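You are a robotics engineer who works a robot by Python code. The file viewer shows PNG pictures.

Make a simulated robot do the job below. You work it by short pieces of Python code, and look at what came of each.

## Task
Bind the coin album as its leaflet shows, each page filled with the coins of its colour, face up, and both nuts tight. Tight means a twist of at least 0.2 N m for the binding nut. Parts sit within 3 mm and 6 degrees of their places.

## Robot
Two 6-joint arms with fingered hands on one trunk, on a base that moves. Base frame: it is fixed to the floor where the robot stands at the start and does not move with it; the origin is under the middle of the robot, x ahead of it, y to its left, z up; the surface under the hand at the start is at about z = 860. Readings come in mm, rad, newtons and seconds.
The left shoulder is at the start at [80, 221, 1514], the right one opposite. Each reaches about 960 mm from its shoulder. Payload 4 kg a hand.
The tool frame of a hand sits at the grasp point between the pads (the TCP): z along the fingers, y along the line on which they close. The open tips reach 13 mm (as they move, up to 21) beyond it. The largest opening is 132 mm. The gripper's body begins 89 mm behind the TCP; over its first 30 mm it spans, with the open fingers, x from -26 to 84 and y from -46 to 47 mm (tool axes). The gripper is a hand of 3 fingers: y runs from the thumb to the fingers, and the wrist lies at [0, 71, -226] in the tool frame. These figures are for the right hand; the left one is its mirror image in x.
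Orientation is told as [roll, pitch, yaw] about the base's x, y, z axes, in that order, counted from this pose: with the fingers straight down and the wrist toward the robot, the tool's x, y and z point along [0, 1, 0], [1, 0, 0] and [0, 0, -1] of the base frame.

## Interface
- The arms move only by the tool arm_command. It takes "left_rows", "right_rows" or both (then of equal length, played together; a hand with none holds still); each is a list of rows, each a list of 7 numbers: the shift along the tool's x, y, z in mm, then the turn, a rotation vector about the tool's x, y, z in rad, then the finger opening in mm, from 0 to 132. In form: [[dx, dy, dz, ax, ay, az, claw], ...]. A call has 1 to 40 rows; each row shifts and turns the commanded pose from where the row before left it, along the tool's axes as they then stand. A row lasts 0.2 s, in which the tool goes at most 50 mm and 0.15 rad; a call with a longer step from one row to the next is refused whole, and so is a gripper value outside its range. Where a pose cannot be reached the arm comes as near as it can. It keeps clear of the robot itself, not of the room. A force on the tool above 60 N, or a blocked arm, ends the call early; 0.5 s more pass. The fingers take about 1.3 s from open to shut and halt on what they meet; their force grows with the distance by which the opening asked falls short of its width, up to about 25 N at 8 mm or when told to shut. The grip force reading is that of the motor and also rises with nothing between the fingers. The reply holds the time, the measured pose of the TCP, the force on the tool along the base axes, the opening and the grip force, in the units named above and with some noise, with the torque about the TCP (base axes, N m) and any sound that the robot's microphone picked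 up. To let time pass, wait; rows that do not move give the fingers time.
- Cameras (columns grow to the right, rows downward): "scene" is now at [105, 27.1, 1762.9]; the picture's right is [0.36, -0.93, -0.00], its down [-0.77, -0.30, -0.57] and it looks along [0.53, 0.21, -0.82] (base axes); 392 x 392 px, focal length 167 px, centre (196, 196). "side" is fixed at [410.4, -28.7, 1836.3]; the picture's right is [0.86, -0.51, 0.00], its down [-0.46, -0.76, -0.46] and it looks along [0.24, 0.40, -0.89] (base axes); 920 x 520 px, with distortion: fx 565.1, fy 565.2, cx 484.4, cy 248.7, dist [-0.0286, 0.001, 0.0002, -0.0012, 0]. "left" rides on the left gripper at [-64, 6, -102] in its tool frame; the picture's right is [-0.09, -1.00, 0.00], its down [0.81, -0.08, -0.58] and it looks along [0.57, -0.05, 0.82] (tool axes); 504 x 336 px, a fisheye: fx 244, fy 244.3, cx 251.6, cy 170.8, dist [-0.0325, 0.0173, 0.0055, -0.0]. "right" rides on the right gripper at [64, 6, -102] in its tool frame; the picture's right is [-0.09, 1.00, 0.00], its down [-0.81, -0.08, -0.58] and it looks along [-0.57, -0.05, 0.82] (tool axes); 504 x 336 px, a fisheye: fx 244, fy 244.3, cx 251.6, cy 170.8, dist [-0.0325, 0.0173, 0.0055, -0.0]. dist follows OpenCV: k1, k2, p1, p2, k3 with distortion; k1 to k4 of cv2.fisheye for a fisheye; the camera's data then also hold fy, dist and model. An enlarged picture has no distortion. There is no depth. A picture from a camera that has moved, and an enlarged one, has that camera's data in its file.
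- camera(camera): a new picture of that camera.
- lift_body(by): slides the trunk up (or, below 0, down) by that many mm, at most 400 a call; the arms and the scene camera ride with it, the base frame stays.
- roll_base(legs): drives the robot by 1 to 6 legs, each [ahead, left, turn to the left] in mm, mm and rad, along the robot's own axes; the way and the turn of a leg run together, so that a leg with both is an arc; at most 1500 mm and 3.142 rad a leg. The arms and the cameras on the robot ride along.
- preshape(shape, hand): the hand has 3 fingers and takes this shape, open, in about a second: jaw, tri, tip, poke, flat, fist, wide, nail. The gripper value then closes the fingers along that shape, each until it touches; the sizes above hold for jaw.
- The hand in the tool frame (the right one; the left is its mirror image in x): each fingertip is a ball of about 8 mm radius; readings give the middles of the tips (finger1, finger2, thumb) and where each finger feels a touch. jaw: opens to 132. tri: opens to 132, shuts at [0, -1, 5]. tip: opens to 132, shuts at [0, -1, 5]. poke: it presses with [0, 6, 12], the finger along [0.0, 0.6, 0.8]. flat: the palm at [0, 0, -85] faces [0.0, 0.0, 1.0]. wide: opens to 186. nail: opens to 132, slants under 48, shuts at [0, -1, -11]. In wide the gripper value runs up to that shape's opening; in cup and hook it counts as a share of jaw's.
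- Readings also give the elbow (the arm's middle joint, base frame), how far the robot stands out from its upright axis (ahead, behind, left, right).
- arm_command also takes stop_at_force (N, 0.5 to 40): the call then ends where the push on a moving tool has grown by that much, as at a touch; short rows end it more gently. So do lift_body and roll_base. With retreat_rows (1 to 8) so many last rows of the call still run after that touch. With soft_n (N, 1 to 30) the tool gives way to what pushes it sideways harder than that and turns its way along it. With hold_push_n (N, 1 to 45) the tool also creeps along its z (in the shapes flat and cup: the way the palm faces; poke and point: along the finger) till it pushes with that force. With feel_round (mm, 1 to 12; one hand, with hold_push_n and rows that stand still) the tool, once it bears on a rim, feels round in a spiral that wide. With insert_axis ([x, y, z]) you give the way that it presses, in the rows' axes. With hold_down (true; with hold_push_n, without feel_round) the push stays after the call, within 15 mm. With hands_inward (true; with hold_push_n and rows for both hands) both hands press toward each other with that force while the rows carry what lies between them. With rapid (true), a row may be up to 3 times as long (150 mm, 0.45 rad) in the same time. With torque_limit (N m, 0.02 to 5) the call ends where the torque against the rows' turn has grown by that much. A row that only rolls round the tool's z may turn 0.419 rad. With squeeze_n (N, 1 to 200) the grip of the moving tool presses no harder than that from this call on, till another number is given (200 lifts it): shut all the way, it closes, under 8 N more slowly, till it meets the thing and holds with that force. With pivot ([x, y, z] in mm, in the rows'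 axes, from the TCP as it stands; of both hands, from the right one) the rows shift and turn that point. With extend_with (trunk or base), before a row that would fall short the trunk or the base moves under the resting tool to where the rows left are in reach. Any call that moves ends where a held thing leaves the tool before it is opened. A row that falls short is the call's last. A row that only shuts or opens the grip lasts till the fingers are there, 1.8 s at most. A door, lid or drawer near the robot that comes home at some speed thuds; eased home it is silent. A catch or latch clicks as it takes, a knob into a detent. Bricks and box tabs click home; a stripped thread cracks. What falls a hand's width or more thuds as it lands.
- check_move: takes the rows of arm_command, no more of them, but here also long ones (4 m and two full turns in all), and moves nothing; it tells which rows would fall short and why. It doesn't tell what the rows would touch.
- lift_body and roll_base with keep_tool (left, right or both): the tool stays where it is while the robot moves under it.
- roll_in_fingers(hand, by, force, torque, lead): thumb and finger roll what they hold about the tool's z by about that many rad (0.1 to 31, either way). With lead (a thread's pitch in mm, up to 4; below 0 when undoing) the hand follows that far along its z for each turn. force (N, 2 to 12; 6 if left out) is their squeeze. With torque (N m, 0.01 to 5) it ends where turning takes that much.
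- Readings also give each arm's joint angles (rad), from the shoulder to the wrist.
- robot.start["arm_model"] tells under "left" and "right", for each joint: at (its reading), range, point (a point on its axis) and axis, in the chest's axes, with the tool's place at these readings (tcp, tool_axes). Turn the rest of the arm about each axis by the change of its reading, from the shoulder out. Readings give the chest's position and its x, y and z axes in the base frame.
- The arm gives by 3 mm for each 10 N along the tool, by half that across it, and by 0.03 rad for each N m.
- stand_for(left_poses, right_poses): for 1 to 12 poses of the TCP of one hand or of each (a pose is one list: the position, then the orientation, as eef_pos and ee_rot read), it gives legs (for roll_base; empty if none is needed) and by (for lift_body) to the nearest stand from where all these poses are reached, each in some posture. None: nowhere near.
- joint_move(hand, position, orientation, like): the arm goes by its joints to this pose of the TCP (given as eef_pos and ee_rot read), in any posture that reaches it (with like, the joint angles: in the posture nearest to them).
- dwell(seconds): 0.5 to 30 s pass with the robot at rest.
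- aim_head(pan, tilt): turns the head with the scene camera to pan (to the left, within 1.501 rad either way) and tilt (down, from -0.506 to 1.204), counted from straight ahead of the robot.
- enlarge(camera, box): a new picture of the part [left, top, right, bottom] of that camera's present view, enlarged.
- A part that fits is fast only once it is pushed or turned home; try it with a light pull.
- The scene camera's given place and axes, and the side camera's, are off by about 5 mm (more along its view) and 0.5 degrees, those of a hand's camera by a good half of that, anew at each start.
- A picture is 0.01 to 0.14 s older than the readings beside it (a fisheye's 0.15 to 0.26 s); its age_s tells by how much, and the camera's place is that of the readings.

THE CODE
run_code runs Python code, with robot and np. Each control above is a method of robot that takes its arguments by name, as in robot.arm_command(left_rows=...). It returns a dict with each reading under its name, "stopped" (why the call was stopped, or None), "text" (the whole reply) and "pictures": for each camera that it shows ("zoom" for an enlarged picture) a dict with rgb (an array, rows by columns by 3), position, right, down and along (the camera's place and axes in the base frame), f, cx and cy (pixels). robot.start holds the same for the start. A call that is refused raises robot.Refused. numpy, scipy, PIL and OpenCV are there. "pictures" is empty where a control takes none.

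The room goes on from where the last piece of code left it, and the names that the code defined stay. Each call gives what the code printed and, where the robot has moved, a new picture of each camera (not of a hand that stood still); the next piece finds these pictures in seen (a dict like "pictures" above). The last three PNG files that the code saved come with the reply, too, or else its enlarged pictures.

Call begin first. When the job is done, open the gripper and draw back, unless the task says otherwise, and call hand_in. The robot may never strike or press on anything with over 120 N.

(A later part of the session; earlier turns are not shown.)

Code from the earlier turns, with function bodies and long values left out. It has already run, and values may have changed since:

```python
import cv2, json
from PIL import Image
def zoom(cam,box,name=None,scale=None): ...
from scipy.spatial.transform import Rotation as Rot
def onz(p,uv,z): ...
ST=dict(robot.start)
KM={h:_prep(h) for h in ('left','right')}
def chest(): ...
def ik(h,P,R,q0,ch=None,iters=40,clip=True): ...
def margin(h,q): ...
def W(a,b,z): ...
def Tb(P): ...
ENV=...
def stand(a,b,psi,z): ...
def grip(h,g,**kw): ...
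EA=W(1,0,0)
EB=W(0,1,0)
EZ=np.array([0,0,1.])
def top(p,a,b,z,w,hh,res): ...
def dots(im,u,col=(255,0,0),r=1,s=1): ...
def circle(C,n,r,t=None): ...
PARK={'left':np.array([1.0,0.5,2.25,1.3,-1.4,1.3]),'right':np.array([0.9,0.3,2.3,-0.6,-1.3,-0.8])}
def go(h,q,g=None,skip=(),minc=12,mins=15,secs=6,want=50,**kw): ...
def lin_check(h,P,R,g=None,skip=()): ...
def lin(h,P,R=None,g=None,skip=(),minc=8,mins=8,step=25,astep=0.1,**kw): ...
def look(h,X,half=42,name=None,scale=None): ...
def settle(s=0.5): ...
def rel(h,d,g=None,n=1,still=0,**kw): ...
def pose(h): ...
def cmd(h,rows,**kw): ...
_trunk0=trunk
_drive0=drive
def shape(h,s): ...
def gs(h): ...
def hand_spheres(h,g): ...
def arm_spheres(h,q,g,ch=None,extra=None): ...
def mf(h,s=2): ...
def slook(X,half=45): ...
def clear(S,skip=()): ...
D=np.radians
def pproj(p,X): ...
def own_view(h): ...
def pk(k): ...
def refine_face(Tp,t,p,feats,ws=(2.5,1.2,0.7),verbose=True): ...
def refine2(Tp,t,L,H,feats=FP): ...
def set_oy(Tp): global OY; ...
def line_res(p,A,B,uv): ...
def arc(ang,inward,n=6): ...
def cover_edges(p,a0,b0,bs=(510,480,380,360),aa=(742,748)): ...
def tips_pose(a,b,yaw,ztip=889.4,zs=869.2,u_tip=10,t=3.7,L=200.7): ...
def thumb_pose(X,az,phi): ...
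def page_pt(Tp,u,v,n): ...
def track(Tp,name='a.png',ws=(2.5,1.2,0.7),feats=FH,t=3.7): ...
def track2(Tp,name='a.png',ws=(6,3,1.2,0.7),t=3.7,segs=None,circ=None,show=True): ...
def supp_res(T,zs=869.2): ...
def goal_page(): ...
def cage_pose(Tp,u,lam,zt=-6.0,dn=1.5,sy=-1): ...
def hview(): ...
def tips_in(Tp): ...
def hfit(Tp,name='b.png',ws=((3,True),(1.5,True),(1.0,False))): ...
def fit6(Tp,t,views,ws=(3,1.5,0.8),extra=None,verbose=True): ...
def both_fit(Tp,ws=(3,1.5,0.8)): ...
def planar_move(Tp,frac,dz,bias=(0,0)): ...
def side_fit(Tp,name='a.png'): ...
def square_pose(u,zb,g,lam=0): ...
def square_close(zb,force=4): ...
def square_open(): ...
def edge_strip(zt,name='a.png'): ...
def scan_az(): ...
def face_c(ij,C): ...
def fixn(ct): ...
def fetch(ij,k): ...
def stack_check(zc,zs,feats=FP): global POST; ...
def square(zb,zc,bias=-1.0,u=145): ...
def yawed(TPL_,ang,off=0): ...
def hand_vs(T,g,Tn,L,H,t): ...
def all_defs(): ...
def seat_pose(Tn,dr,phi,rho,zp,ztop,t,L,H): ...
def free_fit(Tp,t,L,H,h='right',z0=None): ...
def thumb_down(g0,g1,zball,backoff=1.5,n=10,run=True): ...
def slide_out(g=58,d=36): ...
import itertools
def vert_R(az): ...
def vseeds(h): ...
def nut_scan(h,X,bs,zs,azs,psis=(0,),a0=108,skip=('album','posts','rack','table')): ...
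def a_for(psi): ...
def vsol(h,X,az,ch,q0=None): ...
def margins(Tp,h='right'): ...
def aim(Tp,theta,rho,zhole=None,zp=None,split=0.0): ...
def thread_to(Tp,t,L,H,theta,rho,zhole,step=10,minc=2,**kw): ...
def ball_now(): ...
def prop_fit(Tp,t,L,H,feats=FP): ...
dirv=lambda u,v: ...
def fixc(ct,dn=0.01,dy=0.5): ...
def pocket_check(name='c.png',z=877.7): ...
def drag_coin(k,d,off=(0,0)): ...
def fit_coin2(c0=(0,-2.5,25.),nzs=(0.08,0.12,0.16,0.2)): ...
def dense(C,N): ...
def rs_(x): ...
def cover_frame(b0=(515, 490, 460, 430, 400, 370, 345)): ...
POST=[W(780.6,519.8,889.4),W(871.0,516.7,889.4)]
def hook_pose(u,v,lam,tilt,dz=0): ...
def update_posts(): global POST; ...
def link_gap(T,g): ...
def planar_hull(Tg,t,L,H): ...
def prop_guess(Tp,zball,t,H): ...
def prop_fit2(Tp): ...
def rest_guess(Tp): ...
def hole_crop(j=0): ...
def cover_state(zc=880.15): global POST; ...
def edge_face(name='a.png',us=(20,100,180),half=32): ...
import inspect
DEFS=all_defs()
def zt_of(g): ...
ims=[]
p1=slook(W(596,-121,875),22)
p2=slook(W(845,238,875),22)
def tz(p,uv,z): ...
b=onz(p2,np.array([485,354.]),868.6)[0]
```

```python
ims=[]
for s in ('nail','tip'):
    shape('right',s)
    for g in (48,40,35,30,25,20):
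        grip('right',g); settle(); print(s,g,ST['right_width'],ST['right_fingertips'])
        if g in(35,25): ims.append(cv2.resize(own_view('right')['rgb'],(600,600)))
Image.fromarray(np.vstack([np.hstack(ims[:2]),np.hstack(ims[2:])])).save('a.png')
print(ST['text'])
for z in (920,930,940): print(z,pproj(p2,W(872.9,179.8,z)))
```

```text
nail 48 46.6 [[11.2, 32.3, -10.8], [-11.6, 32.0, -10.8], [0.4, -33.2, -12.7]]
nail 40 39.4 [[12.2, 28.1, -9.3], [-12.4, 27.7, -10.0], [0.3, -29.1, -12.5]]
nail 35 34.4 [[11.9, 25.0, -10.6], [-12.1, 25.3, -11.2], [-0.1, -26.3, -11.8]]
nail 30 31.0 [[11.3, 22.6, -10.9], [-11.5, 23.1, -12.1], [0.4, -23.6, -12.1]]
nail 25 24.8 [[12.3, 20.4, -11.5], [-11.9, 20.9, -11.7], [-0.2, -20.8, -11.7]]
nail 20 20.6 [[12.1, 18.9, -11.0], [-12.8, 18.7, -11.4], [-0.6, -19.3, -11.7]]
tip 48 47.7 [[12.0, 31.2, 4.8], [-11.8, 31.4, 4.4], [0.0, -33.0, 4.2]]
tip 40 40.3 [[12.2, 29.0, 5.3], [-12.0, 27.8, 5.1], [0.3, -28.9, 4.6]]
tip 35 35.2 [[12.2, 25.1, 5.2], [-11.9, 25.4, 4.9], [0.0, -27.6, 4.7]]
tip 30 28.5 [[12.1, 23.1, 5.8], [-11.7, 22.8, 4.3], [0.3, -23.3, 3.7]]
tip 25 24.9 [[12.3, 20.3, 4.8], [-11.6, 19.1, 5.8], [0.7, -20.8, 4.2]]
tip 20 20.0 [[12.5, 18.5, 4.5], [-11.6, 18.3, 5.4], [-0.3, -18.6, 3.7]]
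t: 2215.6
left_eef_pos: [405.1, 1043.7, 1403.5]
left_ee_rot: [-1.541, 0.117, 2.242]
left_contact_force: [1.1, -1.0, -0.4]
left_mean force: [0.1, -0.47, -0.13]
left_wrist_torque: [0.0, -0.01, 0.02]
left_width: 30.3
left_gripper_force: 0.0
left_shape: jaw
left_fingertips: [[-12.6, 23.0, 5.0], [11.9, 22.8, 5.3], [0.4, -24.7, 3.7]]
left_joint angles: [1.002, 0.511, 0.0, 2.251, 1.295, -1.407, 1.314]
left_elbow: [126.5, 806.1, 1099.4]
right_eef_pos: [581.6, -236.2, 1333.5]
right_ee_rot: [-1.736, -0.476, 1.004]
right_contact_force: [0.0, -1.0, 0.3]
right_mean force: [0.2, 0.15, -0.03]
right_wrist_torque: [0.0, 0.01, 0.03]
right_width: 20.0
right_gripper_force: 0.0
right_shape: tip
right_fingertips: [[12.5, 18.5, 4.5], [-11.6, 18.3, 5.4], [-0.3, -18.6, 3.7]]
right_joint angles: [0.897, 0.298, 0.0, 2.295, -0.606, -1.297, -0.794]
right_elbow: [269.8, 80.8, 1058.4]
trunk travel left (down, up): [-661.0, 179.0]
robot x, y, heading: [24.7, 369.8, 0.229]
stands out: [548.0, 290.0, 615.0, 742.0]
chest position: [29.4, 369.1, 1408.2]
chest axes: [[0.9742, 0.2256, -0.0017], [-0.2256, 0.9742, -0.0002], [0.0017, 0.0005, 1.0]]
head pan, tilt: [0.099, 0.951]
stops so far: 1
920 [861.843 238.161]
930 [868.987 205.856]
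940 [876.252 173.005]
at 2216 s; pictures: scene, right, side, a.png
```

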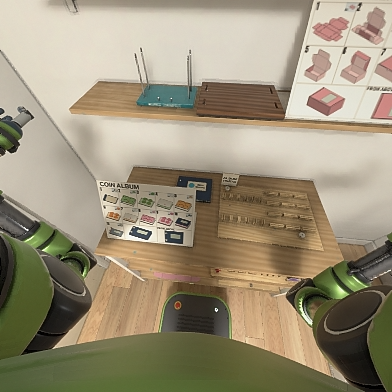

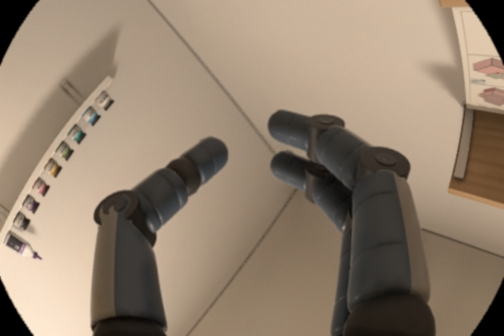

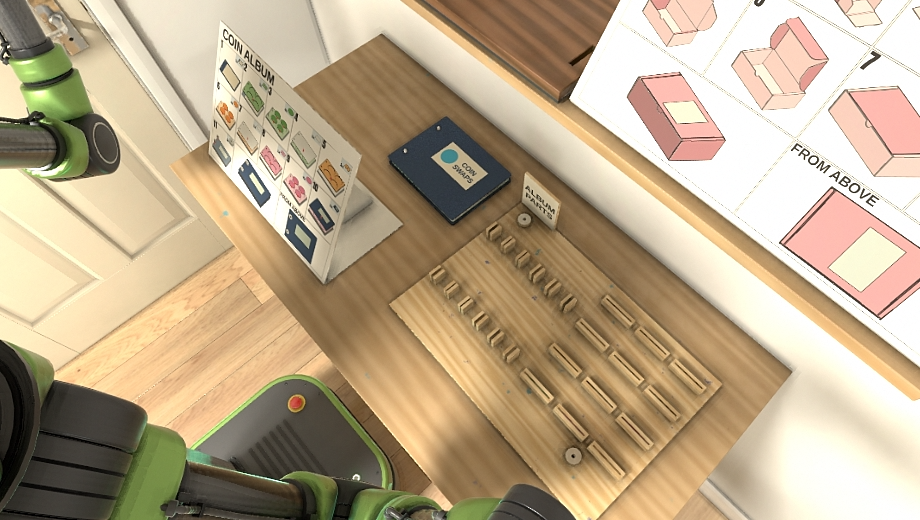

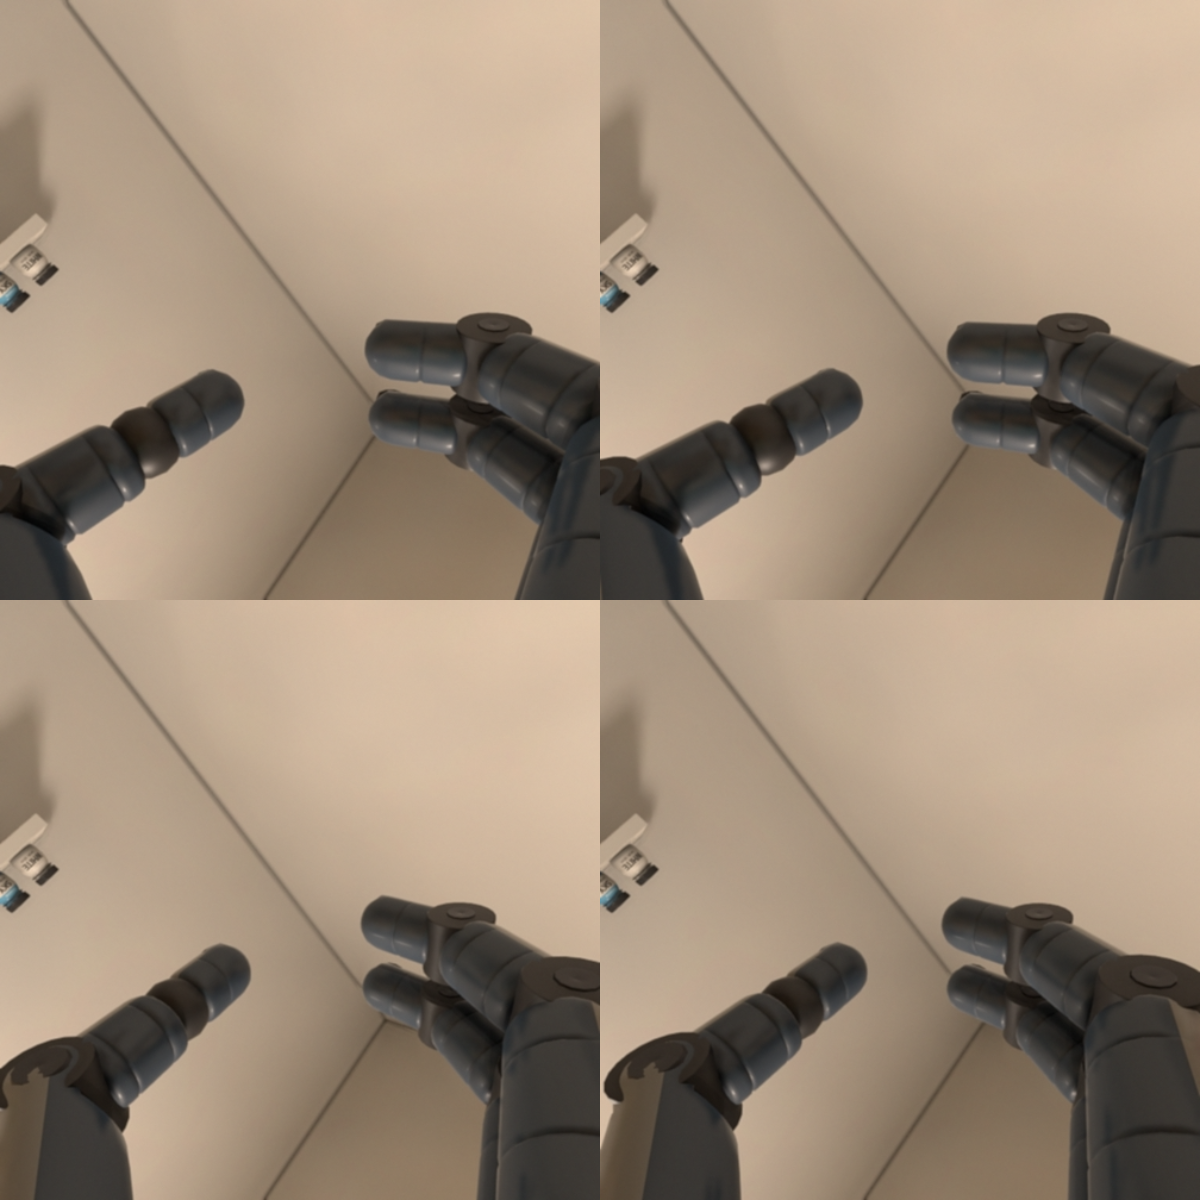

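```python
import time
shape('right','jaw'); grip('right',30)
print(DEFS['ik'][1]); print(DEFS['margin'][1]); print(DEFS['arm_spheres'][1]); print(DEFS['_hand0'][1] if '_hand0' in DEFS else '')
XN=[np.array([*POST[j][:2],882.]) for j in(0,1)]
def az_profile(h,X,ch,azs=range(90,331,15)):
    out=[]
    for az in azs:
        s=vsol(h,X,az,ch); out.append(None if s is None else s)
    return out
t0=time.time()
for (b_,psi,z_) in[(400,0.8,1550),(700,0.8,1550),(300,1.1,1550)]:
    ch=stand(a_for(psi),b_,psi,z_)
    for j in(0,1):
        print(b_,psi,z_,j,' '.join('%d:%s'%(az,'--' if s is None else '%.2f'%s[0]) for az,s in zip(range(90,331,15),az_profile('right',XN[j],ch))))
print(time.time()-t0)
```

```text
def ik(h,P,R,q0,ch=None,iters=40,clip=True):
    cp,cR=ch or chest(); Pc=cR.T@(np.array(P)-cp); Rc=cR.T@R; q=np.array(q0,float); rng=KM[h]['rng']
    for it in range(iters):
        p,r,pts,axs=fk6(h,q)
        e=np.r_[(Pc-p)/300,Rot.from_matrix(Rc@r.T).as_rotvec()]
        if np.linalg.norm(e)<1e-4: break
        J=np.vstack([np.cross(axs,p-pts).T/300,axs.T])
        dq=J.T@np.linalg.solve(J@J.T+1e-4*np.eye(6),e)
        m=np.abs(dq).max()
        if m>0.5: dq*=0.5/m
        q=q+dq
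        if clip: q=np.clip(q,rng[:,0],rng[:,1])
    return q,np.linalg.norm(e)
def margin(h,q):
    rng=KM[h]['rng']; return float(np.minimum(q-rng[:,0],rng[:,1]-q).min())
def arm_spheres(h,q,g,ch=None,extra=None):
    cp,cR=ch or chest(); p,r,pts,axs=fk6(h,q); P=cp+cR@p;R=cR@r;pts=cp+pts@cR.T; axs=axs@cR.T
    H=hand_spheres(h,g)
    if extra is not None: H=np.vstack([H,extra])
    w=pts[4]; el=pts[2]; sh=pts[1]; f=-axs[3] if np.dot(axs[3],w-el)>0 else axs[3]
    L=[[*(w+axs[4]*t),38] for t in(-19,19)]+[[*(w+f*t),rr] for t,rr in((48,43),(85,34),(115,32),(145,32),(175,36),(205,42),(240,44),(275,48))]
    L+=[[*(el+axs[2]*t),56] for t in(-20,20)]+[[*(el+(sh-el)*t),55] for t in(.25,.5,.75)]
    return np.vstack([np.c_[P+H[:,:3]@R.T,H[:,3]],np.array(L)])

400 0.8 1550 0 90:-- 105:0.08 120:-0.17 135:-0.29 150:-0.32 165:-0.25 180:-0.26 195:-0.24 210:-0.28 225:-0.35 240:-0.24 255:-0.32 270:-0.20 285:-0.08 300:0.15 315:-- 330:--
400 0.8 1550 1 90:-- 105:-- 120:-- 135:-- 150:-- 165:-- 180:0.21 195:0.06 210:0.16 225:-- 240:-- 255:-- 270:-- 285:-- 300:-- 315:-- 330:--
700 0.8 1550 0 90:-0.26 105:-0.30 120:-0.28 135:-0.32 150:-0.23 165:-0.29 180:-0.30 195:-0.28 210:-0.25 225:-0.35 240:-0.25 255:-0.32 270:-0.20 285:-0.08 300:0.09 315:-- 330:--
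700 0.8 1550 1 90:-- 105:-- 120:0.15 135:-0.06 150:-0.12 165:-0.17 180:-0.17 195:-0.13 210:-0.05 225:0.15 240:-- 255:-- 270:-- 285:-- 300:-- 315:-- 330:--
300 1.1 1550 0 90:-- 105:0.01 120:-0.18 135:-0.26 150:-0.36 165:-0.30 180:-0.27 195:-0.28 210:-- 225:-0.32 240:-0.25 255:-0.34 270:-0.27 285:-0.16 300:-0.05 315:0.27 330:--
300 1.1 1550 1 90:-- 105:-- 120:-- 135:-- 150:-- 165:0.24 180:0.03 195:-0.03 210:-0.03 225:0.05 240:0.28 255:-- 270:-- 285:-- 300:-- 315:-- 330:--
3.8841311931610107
at 2219 s; pictures: scene, right, side
```

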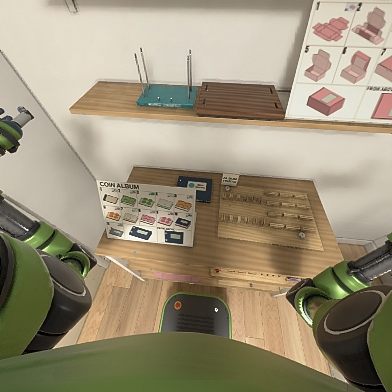

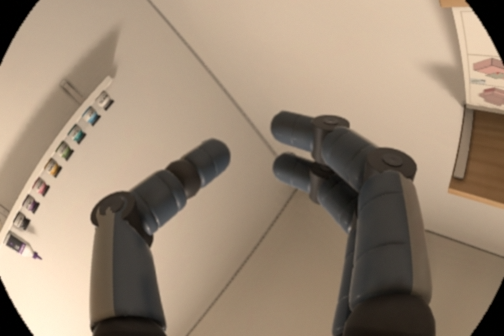

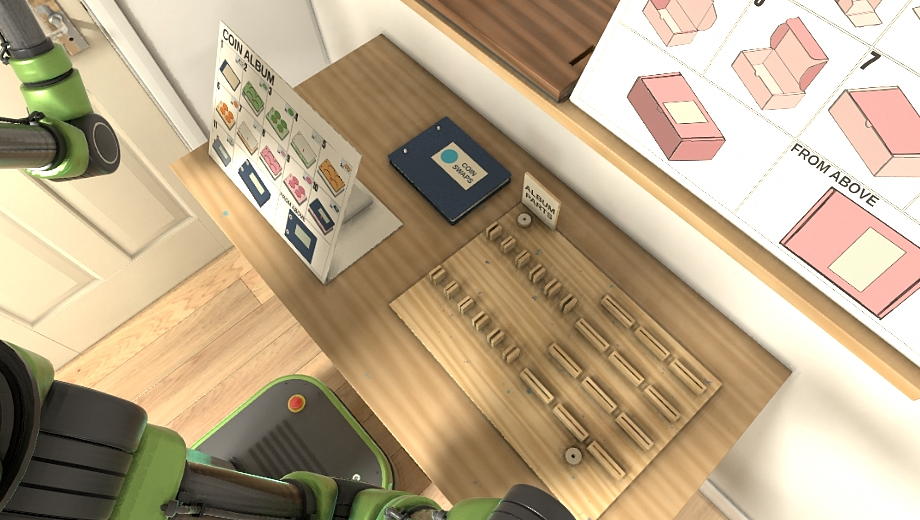

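```python
print(KM['right']['rng'].round(2).tolist(),KM['left']['rng'].round(2).tolist())
SKN=('album','posts','table')
def vobj(h,X,v,q0,span=(-15,15)):
    b_,psi,z_,da,az=v; ch=stand(a_for(psi)-da,b_,psi,z_); q,e=ik(h,X,vert_R(az),q0,ch,iters=25)
    if e>2e-3: return -1-e,q,None
    cs=[clear(arm_spheres(h,q,30,ch),SKN)]; ms=[margin(h,q)]; el=[q[2]]
    for d in span:
        q2,e=ik(h,X,vert_R(az+d),q,ch,iters=15)
        if e>2e-3: return -0.5-e,q,None
        cs.append(clear(arm_spheres(h,q2,30,ch),SKN)); ms.append(margin(h,q2)); el.append(q2[2])
    return min(min(cs)[0]/150,min(ms),min(el)-0.1),q,(min(cs),round(min(ms),2),round(min(el),2))
rg=np.random.default_rng(0)
def vsearch(h,X,secs,psir=(-1.5,1.5),br=(-100,900)):
    t0=time.time(); pool=[]
    while time.time()-t0<secs*0.5:
        v=np.array([rg.uniform(*br),rg.uniform(*psir),rg.uniform(1250,1580),0,rg.uniform(60,330)])
        ch=stand(a_for(v[1]),v[0],v[1],v[2]); sh=ch[0]+ch[1]@[0,-221 if h=='right' else 221,0]
        w=X+vert_R(v[4])@[0,71,-226]
        if np.linalg.norm((w-sh)[:2])>720: continue
        sg=rg.choice([-1,1]); s,q,inf=vobj(h,X,v,(0.6,0.7,0.7,0.4*sg,-0.9,2.2*sg)); pool.append([s,v,q,inf])
    pool.sort(key=lambda p:-p[0]); pool=pool[:6]
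    while time.time()-t0<secs:
        for p in pool:
            v=p[1]+rg.normal(size=5)*[25,0.07,15,6,6]*rg.choice([0.4,1,2]); v[2]=min(v[2],1578); v[3]=max(v[3],0); v[1]=np.clip(v[1],*psir); v[0]=np.clip(v[0],*br)
            s,q,inf=vobj(h,X,v,p[2])
            if s>p[0]: p[:]=[s,v,q,inf]
    pool.sort(key=lambda p:-p[0])
    for p in pool: print(h,round(p[0],2),p[1].round(2),p[2].round(2),p[3])
    return pool
POOL={}
for j in(0,1): print('post',j); POOL['right',j]=vsearch('right',XN[j],24)
```

```text
[[-1.87, 1.87], [-1.15, 2.16], [0.03, 2.57], [-2.86, 2.86], [-2.01, 2.01], [-3.0, 3.0]] [[-1.87, 1.87], [-1.15, 2.16], [0.03, 2.57], [-2.86, 2.86], [-2.01, 2.01], [-3.0, 3.0]]
post 0
right 0.41 [ -95.98    1.5  1211.14    0.    285.16] [ 0.7   1.02  0.84  0.59 -1.48  2.16] ((60.8, 'leaflet'), 0.45, np.float64(0.67))
right 0.4 [-100.      1.5  1216.74    0.    284.71] [ 0.7   1.02  0.81  0.58 -1.45  2.16] ((60.0, 'leaflet'), 0.47, np.float64(0.63))
right 0.4 [ -75.57    1.4  1207.25    0.    285.32] [ 0.61  1.04  0.8   0.59 -1.46  2.15] ((59.3, 'leaflet'), 0.46, np.float64(0.6))
right 0.39 [ -38.31    1.26 1187.77    0.    286.65] [ 0.48  1.08  0.78  0.6  -1.5   2.13] ((57.9, 'blocks'), 0.43, np.float64(0.58))
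right 0.37 [ -65.75    1.39 1197.71    0.89  295.13] [ 0.61  1.08  0.74  0.65 -1.56  1.99] ((55.4, 'leaflet'), 0.38, np.float64(0.5))
right 0.32 [  22.56    1.07 1169.96    6.16  292.25] [ 0.34  1.14  0.71  0.65 -1.57  2.01] ((47.7, 'leaflet'), 0.39, np.float64(0.43))
post 1
right 0.22 [ 102.15    1.27 1261.31    0.    282.55] [ 0.74  0.92  0.87  0.66 -1.55  1.95] ((32.4, 'wall'), 0.35, np.float64(0.7))
right 0.22 [  64.67    1.5  1344.24    0.51  281.81] [ 0.98  0.82  0.82  0.66 -1.43  1.86] ((32.3, 'wall'), 0.47, np.float64(0.64))
right 0.22 [ 217.94    0.82 1230.21    7.51  267.05] [ 0.33  1.01  0.79  0.59 -1.43  2.14] ((32.3, 'wall'), 0.5, np.float64(0.6))
right 0.08 [ -33.9     1.5  1246.62    1.19  192.25] [ 0.72  0.97  0.84 -0.38 -1.21 -2.55] ((11.8, 'leaflet'), 0.15, np.float64(0.72))
right 0.06 [ 429.23    0.99 1577.95    3.04  216.73] [ 0.8   0.61  0.51  0.57 -0.54  2.28] ((8.8, 'leaflet'), 0.18, np.float64(0.21))
right -0.06 [ 502.18    1.49 1548.96    0.    265.35] [ 1.71  0.61  0.6   0.7  -1.38  1.24] ((-9.4, 'leaflet'), 0.16, np.float64(0.24))
at 2219 s; pictures: none, as the robot has not moved
```

```python
for j in(0,1): print('post',j); POOL['left',j]=vsearch('left',XN[j],24)
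```

```text
post 0
left 0.23 [ -22.24   -0.95 1243.41    0.41  301.7 ] [ 1.62  0.99  0.8  -0.7  -1.67 -1.8 ] ((34.7, 'leaflet'), 0.25, np.float64(0.59))
left 0.22 [ -21.73   -0.95 1260.85    0.    297.27] [ 1.62  0.95  0.82 -0.69 -1.6  -1.85] ((33.6, 'strut'), 0.23, np.float64(0.62))
left 0.22 [  -8.32   -0.95 1252.06    1.43  295.93] [ 1.61  0.92  0.91 -0.69 -1.64 -1.89] ((33.1, 'strut'), 0.25, np.float64(0.75))
left 0.22 [ -15.39   -0.91 1260.45    1.02  295.27] [ 1.55  0.92  0.89 -0.69 -1.63 -1.88] ((32.9, 'strut'), 0.28, np.float64(0.72))
left 0.21 [  15.22   -0.9  1253.66    0.    288.88] [ 1.51  0.82  1.1  -0.67 -1.66 -2.  ] ((31.3, 'strut'), 0.23, np.float64(0.97))
left -0.01 [ 166.15   -1.25 1522.35    0.92  285.89] [ 1.79  0.64  0.63 -0.74 -1.17 -1.57] ((-1.3, 'leaflet'), 0.06, np.float64(0.29))
post 1
left 0.3 [  41.94   -1.   1259.74    0.    265.9 ] [ 1.55  0.97  0.79 -0.57 -1.35 -2.18] ((46.3, 'leaflet'), 0.3, np.float64(0.61))
left 0.26 [  74.3    -1.05 1289.85    0.    270.31] [ 1.57  0.91  0.81 -0.61 -1.38 -2.07] ((39.3, 'leaflet'), 0.28, np.float64(0.63))
left 0.19 [ 115.48   -1.14 1333.95    0.16  261.46] [ 1.65  0.8   0.91 -0.56 -1.28 -2.18] ((28.5, 'leaflet'), 0.2, np.float64(0.77))
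left 0.09 [ 207.44   -1.34 1336.56   21.41  281.02] [ 1.77  0.83  0.83 -0.68 -1.49 -1.81] ((13.1, 'leaflet'), 0.09, np.float64(0.65))
left -0.01 [ 640.16   -1.3  1578.     11.52  126.12] [ 1.2   0.56  0.58  0.74 -0.79  1.85] ((-1.4, 'leaflet'), 0.28, np.float64(0.31))
left -0.03 [ 254.3    -1.32 1538.58    4.49  234.39] [ 1.74  0.67  0.52 -0.58 -0.65 -2.24] ((-4.7, 'leaflet'), 0.1, np.float64(0.24))
at 2219 s; pictures: none, as the robot has not moved
```

```python
ENV['sign']=([872,177,860],[885,272,975]); ENV['blocks']=([600,45,860],[800,275,905]); ENV['coins']=([611,-200,860],[850,35,882])
q0=(0.6,1.0,0.8,0.6,-1.45,2.1)
res=[]
for psi in(0.8,0.95,1.1,1.25,1.4):
    for b_ in(0,50,100,150,200):
        for z_ in(1210,1260,1310):
            sc=[]
            for j in(0,1):
                sc.append(max([(vobj('right',XN[j],[b_,psi,z_,3,az],q0),az) for az in(270,285,300)],key=lambda t:t[0][0]))
            res.append((min(sc[0][0][0],sc[1][0][0]),psi,b_,z_,[(s[1],s[0][2]) for s in sc]))
res.sort(key=lambda r:-r[0])
for r in res[:12]: print(r)
```

```text
(0.214, 1.1, 100, 1260, [(285, ((36.9, 'leaflet'), 0.29, np.float64(1.0))), (270, ((32.1, 'wall'), 0.32, np.float64(0.36)))])
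(0.214, 1.25, 50, 1260, [(285, ((42.2, 'leaflet'), 0.31, np.float64(1.0))), (270, ((32.1, 'wall'), 0.36, np.float64(0.4)))])
(0.214, 1.4, 0, 1260, [(285, ((46.9, 'leaflet'), 0.33, np.float64(0.98))), (270, ((32.1, 'wall'), 0.33, np.float64(0.36)))])
(0.214, 1.4, 50, 1260, [(270, ((33.0, 'leaflet'), 0.34, np.float64(1.28))), (270, ((32.1, 'wall'), 0.48, np.float64(0.78)))])
(0.214, 1.4, 50, 1310, [(285, ((33.2, 'leaflet'), 0.31, np.float64(1.09))), (270, ((32.1, 'wall'), 0.59, np.float64(0.64)))])
(0.19944974804615723, 1.25, 100, 1260, [(285, ((35.5, 'leaflet'), 0.2, np.float64(1.19))), (270, ((32.1, 'wall'), 0.46, np.float64(0.78)))])
(0.18933693473565305, 0.95, 150, 1210, [(285, ((31.3, 'blocks'), 0.19, np.float64(1.06))), (270, ((32.1, 'wall'), 0.48, np.float64(0.51)))])
(0.186, 1.25, 100, 1310, [(285, ((27.9, 'leaflet'), 0.29, np.float64(1.1))), (270, ((32.1, 'wall'), 0.58, np.float64(0.64)))])
(0.18533333333333335, 1.1, 100, 1210, [(285, ((27.8, 'blocks'), 0.2, np.float64(1.07))), (270, ((32.1, 'wall'), 0.52, np.float64(0.56)))])
(0.18304859909473614, 1.1, 150, 1260, [(285, ((30.1, 'leaflet'), 0.18, np.float64(1.18))), (270, ((32.1, 'wall'), 0.46, np.float64(0.76)))])
(0.17666666666666667, 1.4, 0, 1210, [(285, ((26.5, 'blocks'), 0.24, np.float64(1.05))), (270, ((32.1, 'wall'), 0.51, np.float64(0.56)))])
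(0.17460305509084395, 0.8, 200, 1210, [(285, ((32.7, 'leaflet'), 0.17, np.float64(1.04))), (270, ((32.1, 'wall'), 0.4, np.float64(0.43)))])
at 2219 s; pictures: none, as the robot has not moved
```

```python
NUT=[W(586.6,-130.9,877.6),W(846.7,234.4,877.6)]
def vall(h,X,az,ch,skip=('album','posts','table','board','blocks','coins')):
    R=vert_R(az); best=None
    for s1,r_,w6 in itertools.product((-0.8,0.6),(0.6,-0.6),(2.2,-2.2,0)):
        q,e=ik(h,X,R,(s1,0.9,0.9,r_,-1.2,w6),ch,iters=25)
        if e<2e-3:
            c=clear(arm_spheres(h,q,30,ch),skip); sc=min(c[0]/100,margin(h,q))
            if best is None or sc>best[0]: best=(round(sc,2),c,round(margin(h,q),2),q)
    return best
chN=stand(a_for(1.25)-3,60,1.25,1260); print(a_for(1.25))
for nm,X in(('n1',W(586.6,-130.9,868)),('n2',W(835,234,868)),('n2b',W(832,120,868))):
    for z_ in (1260,1450):
        ch=stand(a_for(1.25)-3,60,1.25,z_)
        print(nm,z_,' '.join('%d:%s'%(az,'--' if s is None else '%.2f/%s%d'%(s[2],s[1][1][:2],s[1][0])) for az in range(60,331,30) for s in[vall('right',X,az,ch)]))
for nm,X in(('n2',W(835,234,868)),('n2b',W(832,120,868))):
    print(nm,'here',' '.join('%d:%s'%(az,'--' if s is None else '%.2f/%s%d'%(s[2],s[1][1][:2],s[1][0])) for az in range(60,331,30) for s in[vall('right',X,az,chest())]))
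print(clear(arm_spheres('left',PARK['left'],30,chN)),Tb(arm_spheres('left',PARK['left'],30,chN)[:,:3]).round(0)[[0,-6,-4]])
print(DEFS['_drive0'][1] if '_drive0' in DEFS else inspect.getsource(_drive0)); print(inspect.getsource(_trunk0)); print(DEFS['base_now'][1])
```

```text
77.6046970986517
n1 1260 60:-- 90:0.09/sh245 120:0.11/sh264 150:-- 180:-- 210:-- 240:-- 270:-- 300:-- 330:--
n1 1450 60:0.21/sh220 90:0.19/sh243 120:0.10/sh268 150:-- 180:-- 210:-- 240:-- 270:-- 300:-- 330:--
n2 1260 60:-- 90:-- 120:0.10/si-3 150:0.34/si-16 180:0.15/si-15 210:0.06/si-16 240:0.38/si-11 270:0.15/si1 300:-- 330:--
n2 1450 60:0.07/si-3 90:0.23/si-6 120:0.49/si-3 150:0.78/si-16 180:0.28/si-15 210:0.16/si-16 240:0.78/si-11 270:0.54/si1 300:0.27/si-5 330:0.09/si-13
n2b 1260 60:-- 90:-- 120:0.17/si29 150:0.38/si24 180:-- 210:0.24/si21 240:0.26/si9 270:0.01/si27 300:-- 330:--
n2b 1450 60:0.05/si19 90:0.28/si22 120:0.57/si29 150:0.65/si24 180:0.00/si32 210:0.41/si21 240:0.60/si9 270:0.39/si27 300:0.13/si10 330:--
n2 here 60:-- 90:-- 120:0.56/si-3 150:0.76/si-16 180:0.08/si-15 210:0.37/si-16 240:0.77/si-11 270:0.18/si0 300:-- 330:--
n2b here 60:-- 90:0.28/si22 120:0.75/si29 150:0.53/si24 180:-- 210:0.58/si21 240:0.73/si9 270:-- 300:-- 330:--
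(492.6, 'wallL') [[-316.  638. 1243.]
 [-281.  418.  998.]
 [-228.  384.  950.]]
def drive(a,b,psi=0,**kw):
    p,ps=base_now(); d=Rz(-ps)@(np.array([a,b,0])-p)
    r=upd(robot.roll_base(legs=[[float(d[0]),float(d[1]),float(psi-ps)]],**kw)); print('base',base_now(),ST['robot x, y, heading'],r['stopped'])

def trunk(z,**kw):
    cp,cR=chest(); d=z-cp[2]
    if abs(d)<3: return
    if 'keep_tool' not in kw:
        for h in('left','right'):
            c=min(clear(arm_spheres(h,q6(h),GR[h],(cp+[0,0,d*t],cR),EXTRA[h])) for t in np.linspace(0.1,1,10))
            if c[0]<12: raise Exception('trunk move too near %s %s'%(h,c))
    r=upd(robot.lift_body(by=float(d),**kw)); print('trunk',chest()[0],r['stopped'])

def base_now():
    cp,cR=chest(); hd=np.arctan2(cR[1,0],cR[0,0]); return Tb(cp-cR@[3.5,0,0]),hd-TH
at 2219 s; pictures: none, as the robot has not moved
```

```python
def lean_R(az,tilt): return Rot.from_rotvec(EB*D(-tilt)).as_matrix()@vert_R(az)
print(Tb(lean_R(90,10)[:,2]))
for z in (960,965,970,975): print(z,pproj(p2,W(872.9,179.8,z)))
ENV['sign']=([874,177,860],[886,272,975]); ENV['blocks']=([600,45,860],[797,275,894])
SKB=('table','board')
def sol_R(h,X,R,ch,skip=SKB,g=34):
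    best=None
    for s1,r_,w6 in itertools.product((-0.5,0.6),(0.6,-0.6),(2.2,-2.2,0)):
        q,e=ik(h,X,R,(s1,0.9,0.9,r_,-1.2,w6),ch,iters=25)
        if e<2e-3:
            c=clear(arm_spheres(h,q,g,ch),skip); sc=min(c[0]/30,margin(h,q))
            if best is None or sc>best[0]: best=(round(sc,2),c,round(margin(h,q),2),q.round(2))
    return best
for z_ in(1408,1480):
  ch=stand(108,350,0,z_)
  for az in(90,100,110):
    for tl in(8,12,16):
        R=lean_R(az,tl); print(z_,az,tl,sol_R('right',W(846.7,234.4,879)-R[:,2]*5,R,ch),sol_R('right',W(846.7,100,879)-R[:,2]*5,R,ch)[1:3])
print(hand_spheres('right',34).round(0))
```

```text
[ 0.174  0.    -0.985]
960 [891.156 105.612]
965 [894.962  88.4  ]
970 [898.802  71.04 ]
975 [902.675  53.528]
1408 90 8 (0.24, (7.3, 'sign'), 0.36, array([-0.27,  0.95,  0.4 , -0.71, -1.47, -1.13])) ((24.0, 'coins'), 0.55)
1408 90 12 (0.25, (7.5, 'sign'), 0.5, array([-0.28,  0.82,  0.63, -0.72, -1.51, -1.15])) ((23.8, 'coins'), 0.56)
1408 90 16 (0.26, (7.7, 'sign'), 0.5, array([-0.29,  0.74,  0.77, -0.74, -1.51, -1.13])) ((22.6, 'blocks'), 0.58)
1408 100 8 (0.39, (11.8, 'sign'), 0.56, array([-0.28,  0.84,  0.6 , -0.74, -1.44, -1.32])) ((20.2, 'blocks'), 0.63)
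1408 100 12 (0.4, (11.9, 'sign'), 0.57, array([-0.28,  0.76,  0.74, -0.76, -1.44, -1.31])) ((18.4, 'blocks'), 0.65)
1408 100 16 (0.4, (12.0, 'sign'), 0.58, array([-0.29,  0.69,  0.85, -0.78, -1.43, -1.28])) ((16.7, 'blocks'), 0.68)
1408 110 8 (0.2, (6.1, 'sign'), 0.64, array([-0.28,  0.77,  0.72, -0.75, -1.37, -1.49])) ((14.9, 'blocks'), 0.72)
1408 110 12 (0.31, (9.2, 'sign'), 0.65, array([-0.28,  0.7 ,  0.84, -0.78, -1.36, -1.46])) ((13.0, 'blocks'), 0.75)
1408 110 16 (0.33, (10.0, 'sign'), 0.67, array([-0.29,  0.64,  0.93, -0.8 , -1.34, -1.43])) ((11.3, 'blocks'), 0.78)
Traceback (most recent call last):
  File "code329", line 18, in <module>
    R=lean_R(az,tl); print(z_,az,tl,sol_R('right',W(846.7,234.4,879)-R[:,2]*5,R,ch),sol_R('right',W(846.7,100,879)-R[:,2]*5,R,ch)[1:3])
                                                                                    ~~~~~~~~~~~~~~~~~~~~~~~~~~~~~~~~~~~~~~~~~~~~~^^^^^
TypeError: 'NoneType' object is not subscriptable
at 2219 s; pictures: none, as the robot has not moved
```

```python
shape('right','tip'); grip('right',40)
R=lean_R(100,8); Xc=W(846.7,234.4,879.5)-R@[0,1.5,5]
q=sol_R('right',Xc-R[:,2]*130,R,chest()); print(q)
q,e=ik('right',Xc+[0,0,120]-EA*20,R,(-0.28,0.84,0.6,-0.74,-1.44,-1.32)); print(q,e)
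print(go('right',q,40,secs=10))
print(lin('right',Xc-R[:,2]*40,R,40,skip=SKB,minc=6,step=12)); settle()
def nut_look(X,h='right',half=45,r=13,name=None):
    p=look(h,X,half); im=p['rgb'].copy(); dots(im,pproj(p,circle(X,EZ,r)[::2])); dots(im,pproj(p,circle(X,EZ,3.3)[::4]),(0,0,255))
    if name: Image.fromarray(im).resize((im.shape[1]*2,im.shape[0]*2),Image.BICUBIC).save(name)
    return p
p=nut_look(NUT[1],name='a.png'); print(p['rgb'].shape)
```

```text
(0.23, (32.7, 'shelf'), 0.23, array([-0.28,  0.76,  1.14, -0.75, -1.78, -1.62]))
[-0.28   0.744  1.133 -0.749 -1.765 -1.61 ] 7.857513144504593e-05
path clearances [98, 67, 50, 39]
((39.6, 'sign'), 353.1, 0.19)
((17.6, 'sign'), 353.5, 0.27)
(504, 504, 3)
at 2231 s; pictures: scene, right, side, a.png
```

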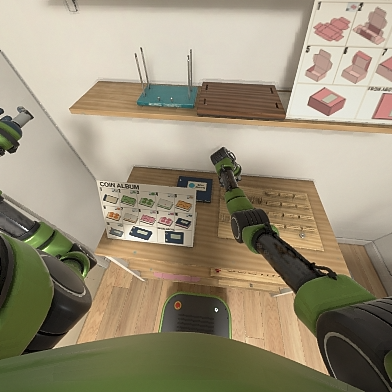

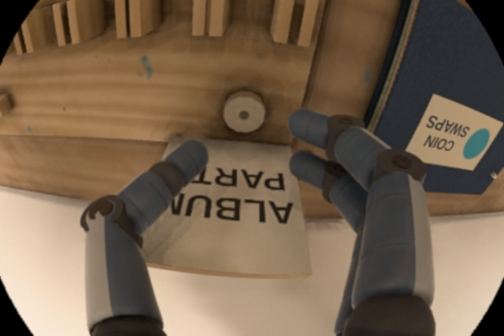

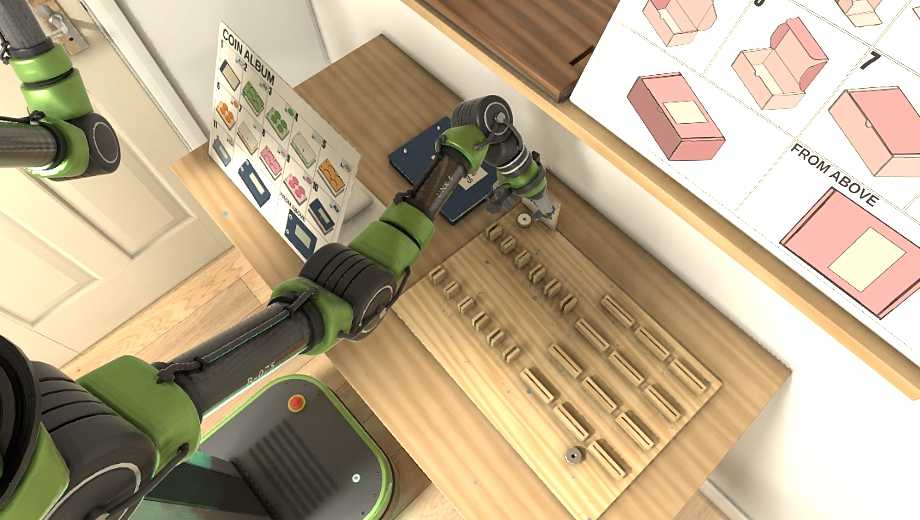

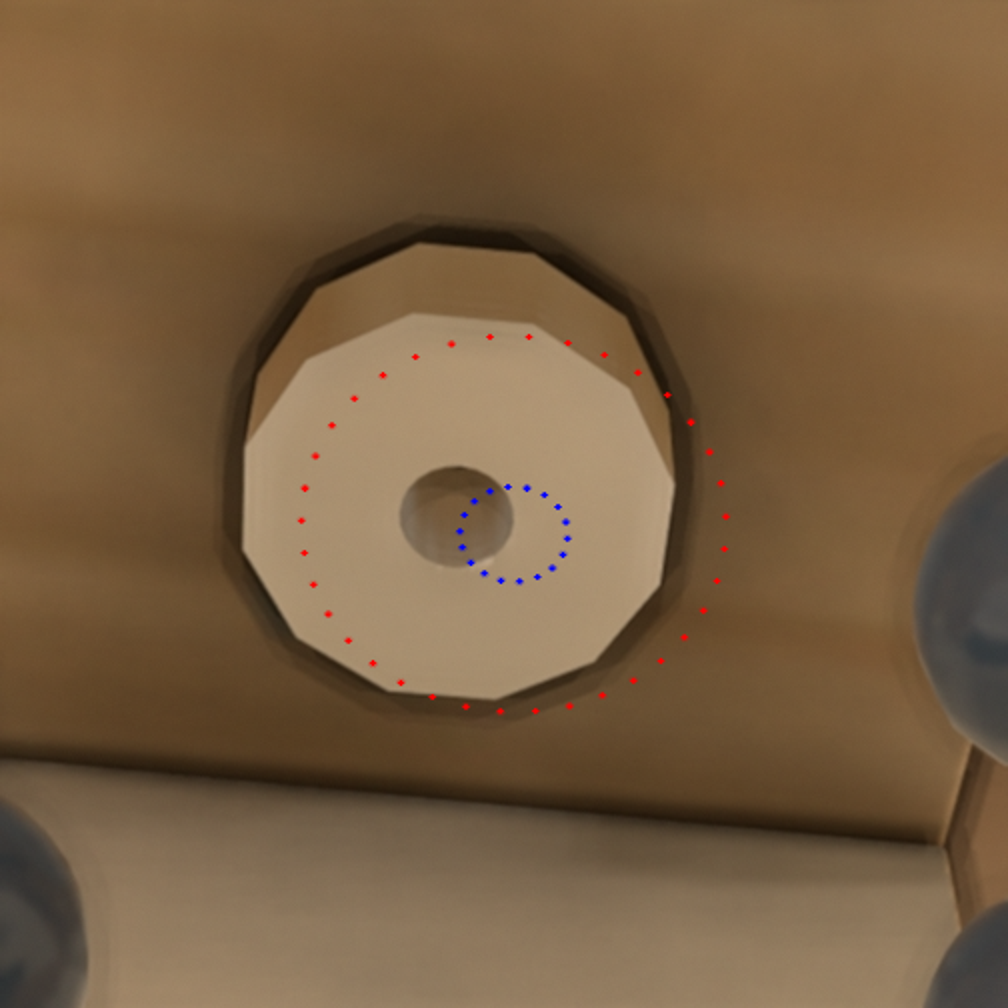

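```python
Xn=onz(p,np.array([457,516])/2.,877.6)[0]; print(Tb(Xn))
Xc=Xn+[0,0,1.9]-R@[0,1.5,5]
print(lin('right',Xc-R[:,2]*10,R,38,skip=SKB,minc=4,step=8,stop_at_force=3)); settle()
r=rel('right',[0,0,-16],n=16,stop_at_force=1.5); settle(); print(Tb(pose('right')[0]),mf('right',1)); gs('right')
Image.fromarray(own_view('right')['rgb']).resize((1008,1008),Image.BICUBIC).save('a.png')
```

```text
[845.66  230.851 877.6  ]
((14.3, 'sign'), 354.2, 0.48)
STOPPED stopped in row 11 (right hand): the force on the tool changed by as much as was asked; the commanded pose now lies on the row's line, as far along as the tool got
[844.975 228.319 886.8  ] [ 0.563 -0.007  1.39 ]
w 38.0 g 0.1 tips [[11.9, 27.3, 4.8], [-12.0, 26.2, 5.4], [0.0, -27.9, 4.0]] touch [[15.7, 25.9, 15.5], None, None] F [0.3, 0.6, 0.0]
at 2237 s; pictures: scene, right, side, a.png
```

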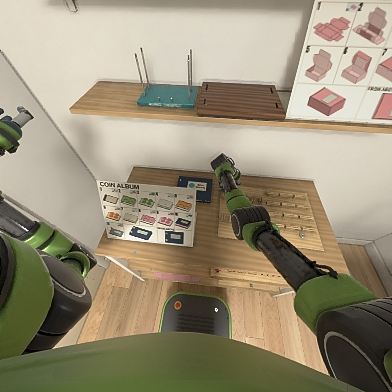

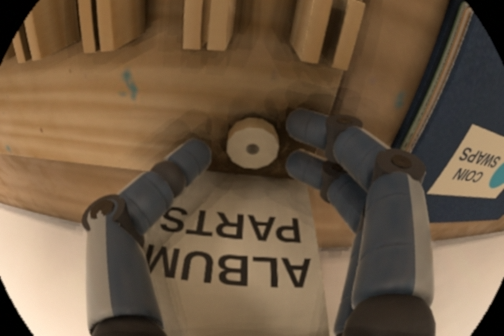

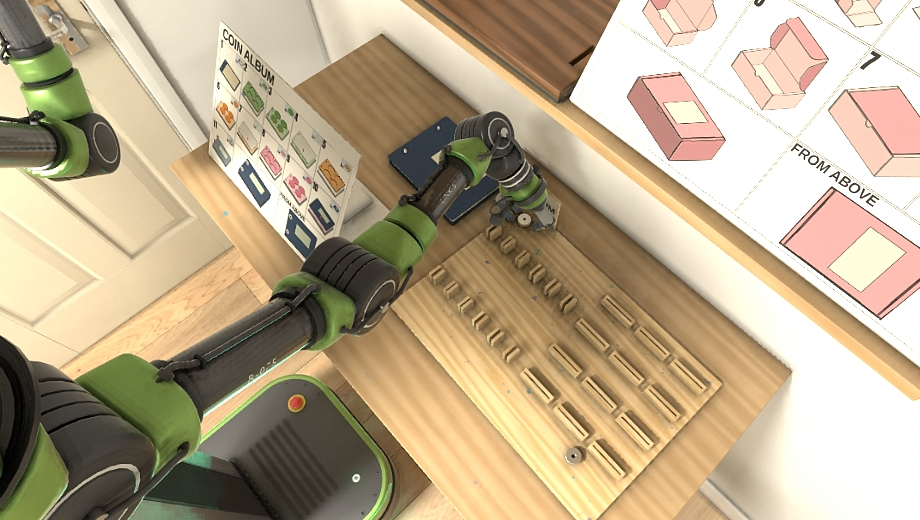

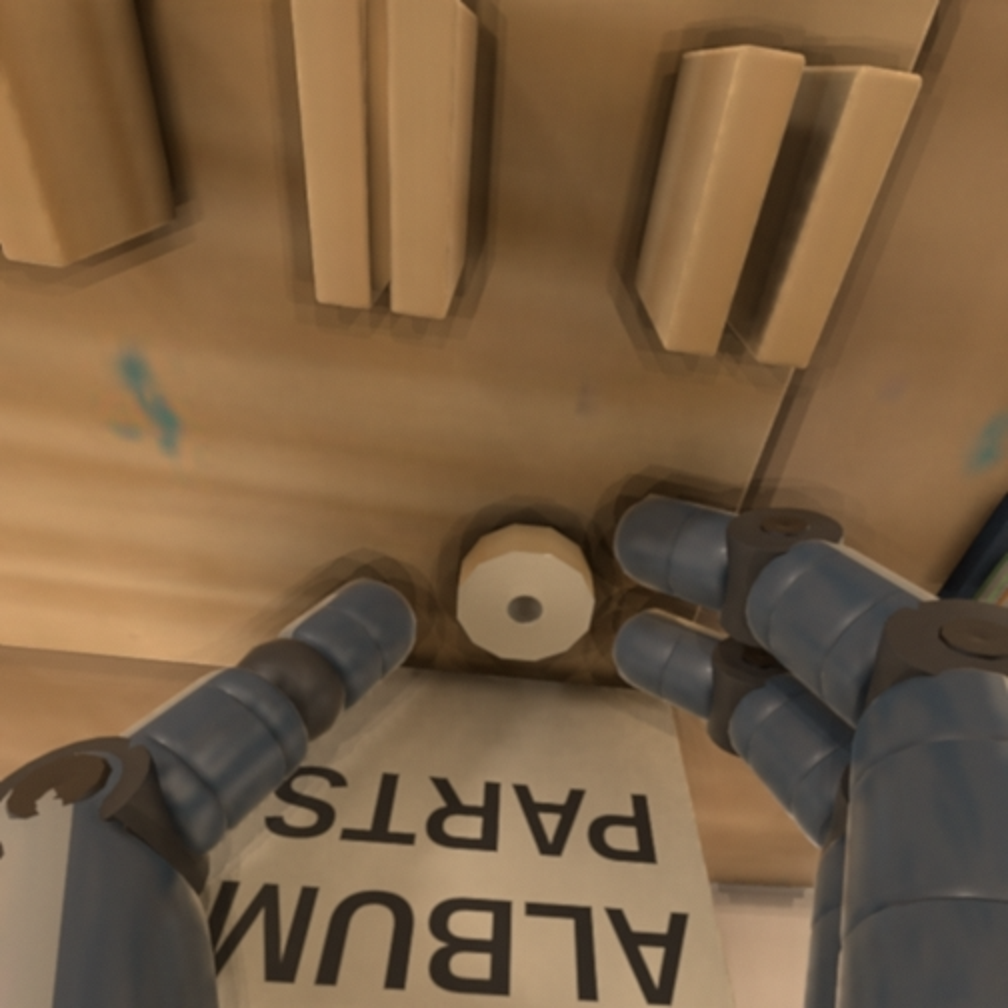

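```python
rel('right',[0,0,1.0],n=1); settle()
cmd('right',[[0,0,0,0,0,0,g] for g in(30,24,20,16,16)],squeeze_n=2); settle(); gs('right'); print(mf('right',1))
a=own_view('right')['rgb']
rel('right',-EB*15-EA*2,n=8,stop_at_force=3); settle(); gs('right'); print(mf('right',1))
Image.fromarray(np.hstack([a,own_view('right')['rgb']])).resize((1512,756),Image.BICUBIC).save('a.png')
```

```text
w 20.3 g 2.2 tips [[12.4, 17.1, 4.8], [-11.7, 15.8, 4.5], [0.4, -19.4, 4.1]] touch [[9.1, 11.1, 5.6], [-7.3, 9.6, 6.1], [1.5, -11.4, 4.8]] F [0.2, 0.1, 0.4]
[0.114 0.138 0.34 ]
w 20.4 g 2.1 tips [[12.4, 17.1, 4.8], [-11.7, 15.8, 4.5], [0.4, -19.4, 4.1]] touch [[8.4, 10.8, 6.7], [-8.4, 10.2, 5.7], [1.6, -12.0, 5.0]] F [0.2, -1.0, 0.0]
[ 0.258 -0.039  0.4  ]
at 2246 s; pictures: scene, right, side, a.png
```

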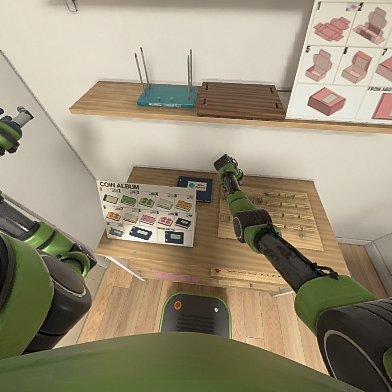

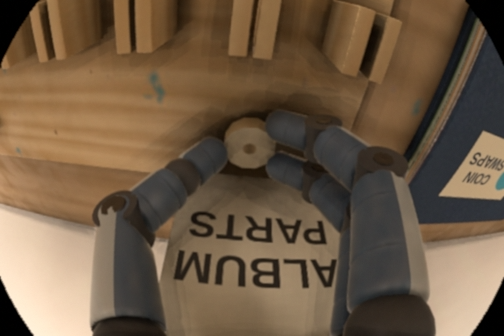

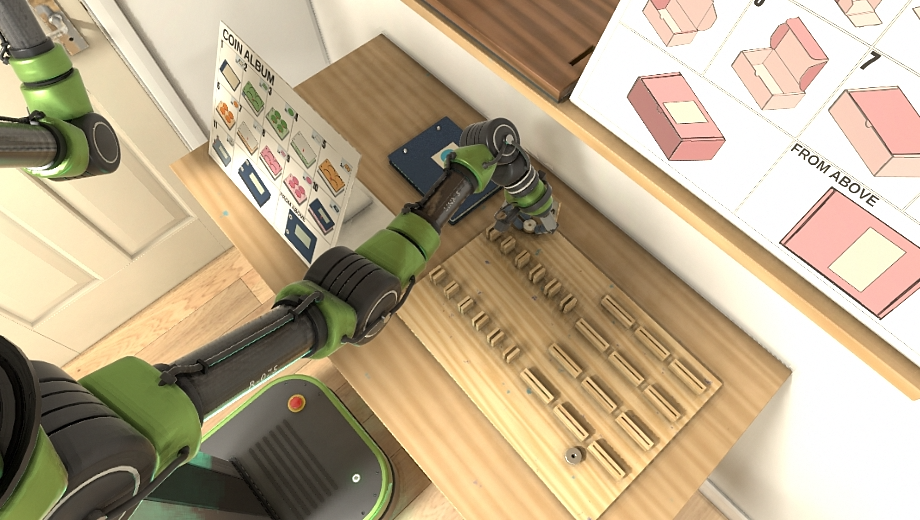

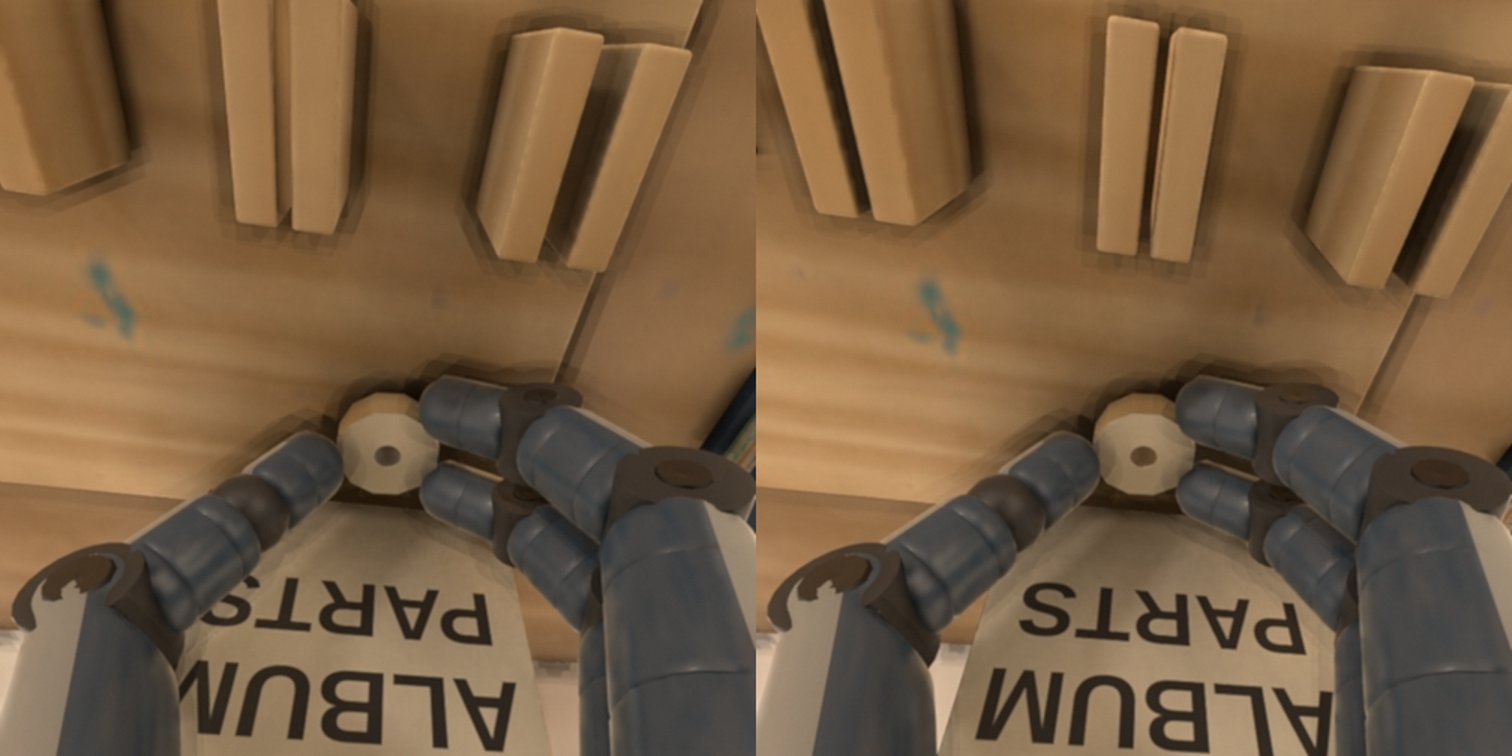

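```python
P,R=pose('right'); print(lin_check('right',P-EB*115,R,20,SKB))
rel('right',-EB*115,n=23,stop_at_force=4); settle(); gs('right'); print(mf('right',1),Tb(pose('right')[0]))
a=own_view('right')['rgb']
cmd('right',[[0,0,0,0,0,0,g] for g in(24,30,38,38)]); settle(); rel('right',[0,0,45],n=6); settle()
P,R=pose('right'); p=nut_look(np.array([*P[:2],877.6]),name='b.png')
Image.fromarray(np.hstack([a,own_view('right')['rgb']])).resize((1512,756),Image.BICUBIC).save('a.png')
```

```text
((14.1, 'sign'), 360.9, 0.55)
w 20.2 g 2.2 tips [[12.4, 17.1, 4.8], [-11.7, 15.8, 4.5], [0.4, -19.4, 4.1]] touch [[7.9, 10.6, 5.4], [-7.0, 9.6, 6.2], [2.3, -12.0, 6.4]] F [0.6, 0.8, 0.5]
[-0.074 -0.096  0.04 ] [842.29  100.596 886.024]
at 2257 s; pictures: scene, right, side, b.png, a.png
```

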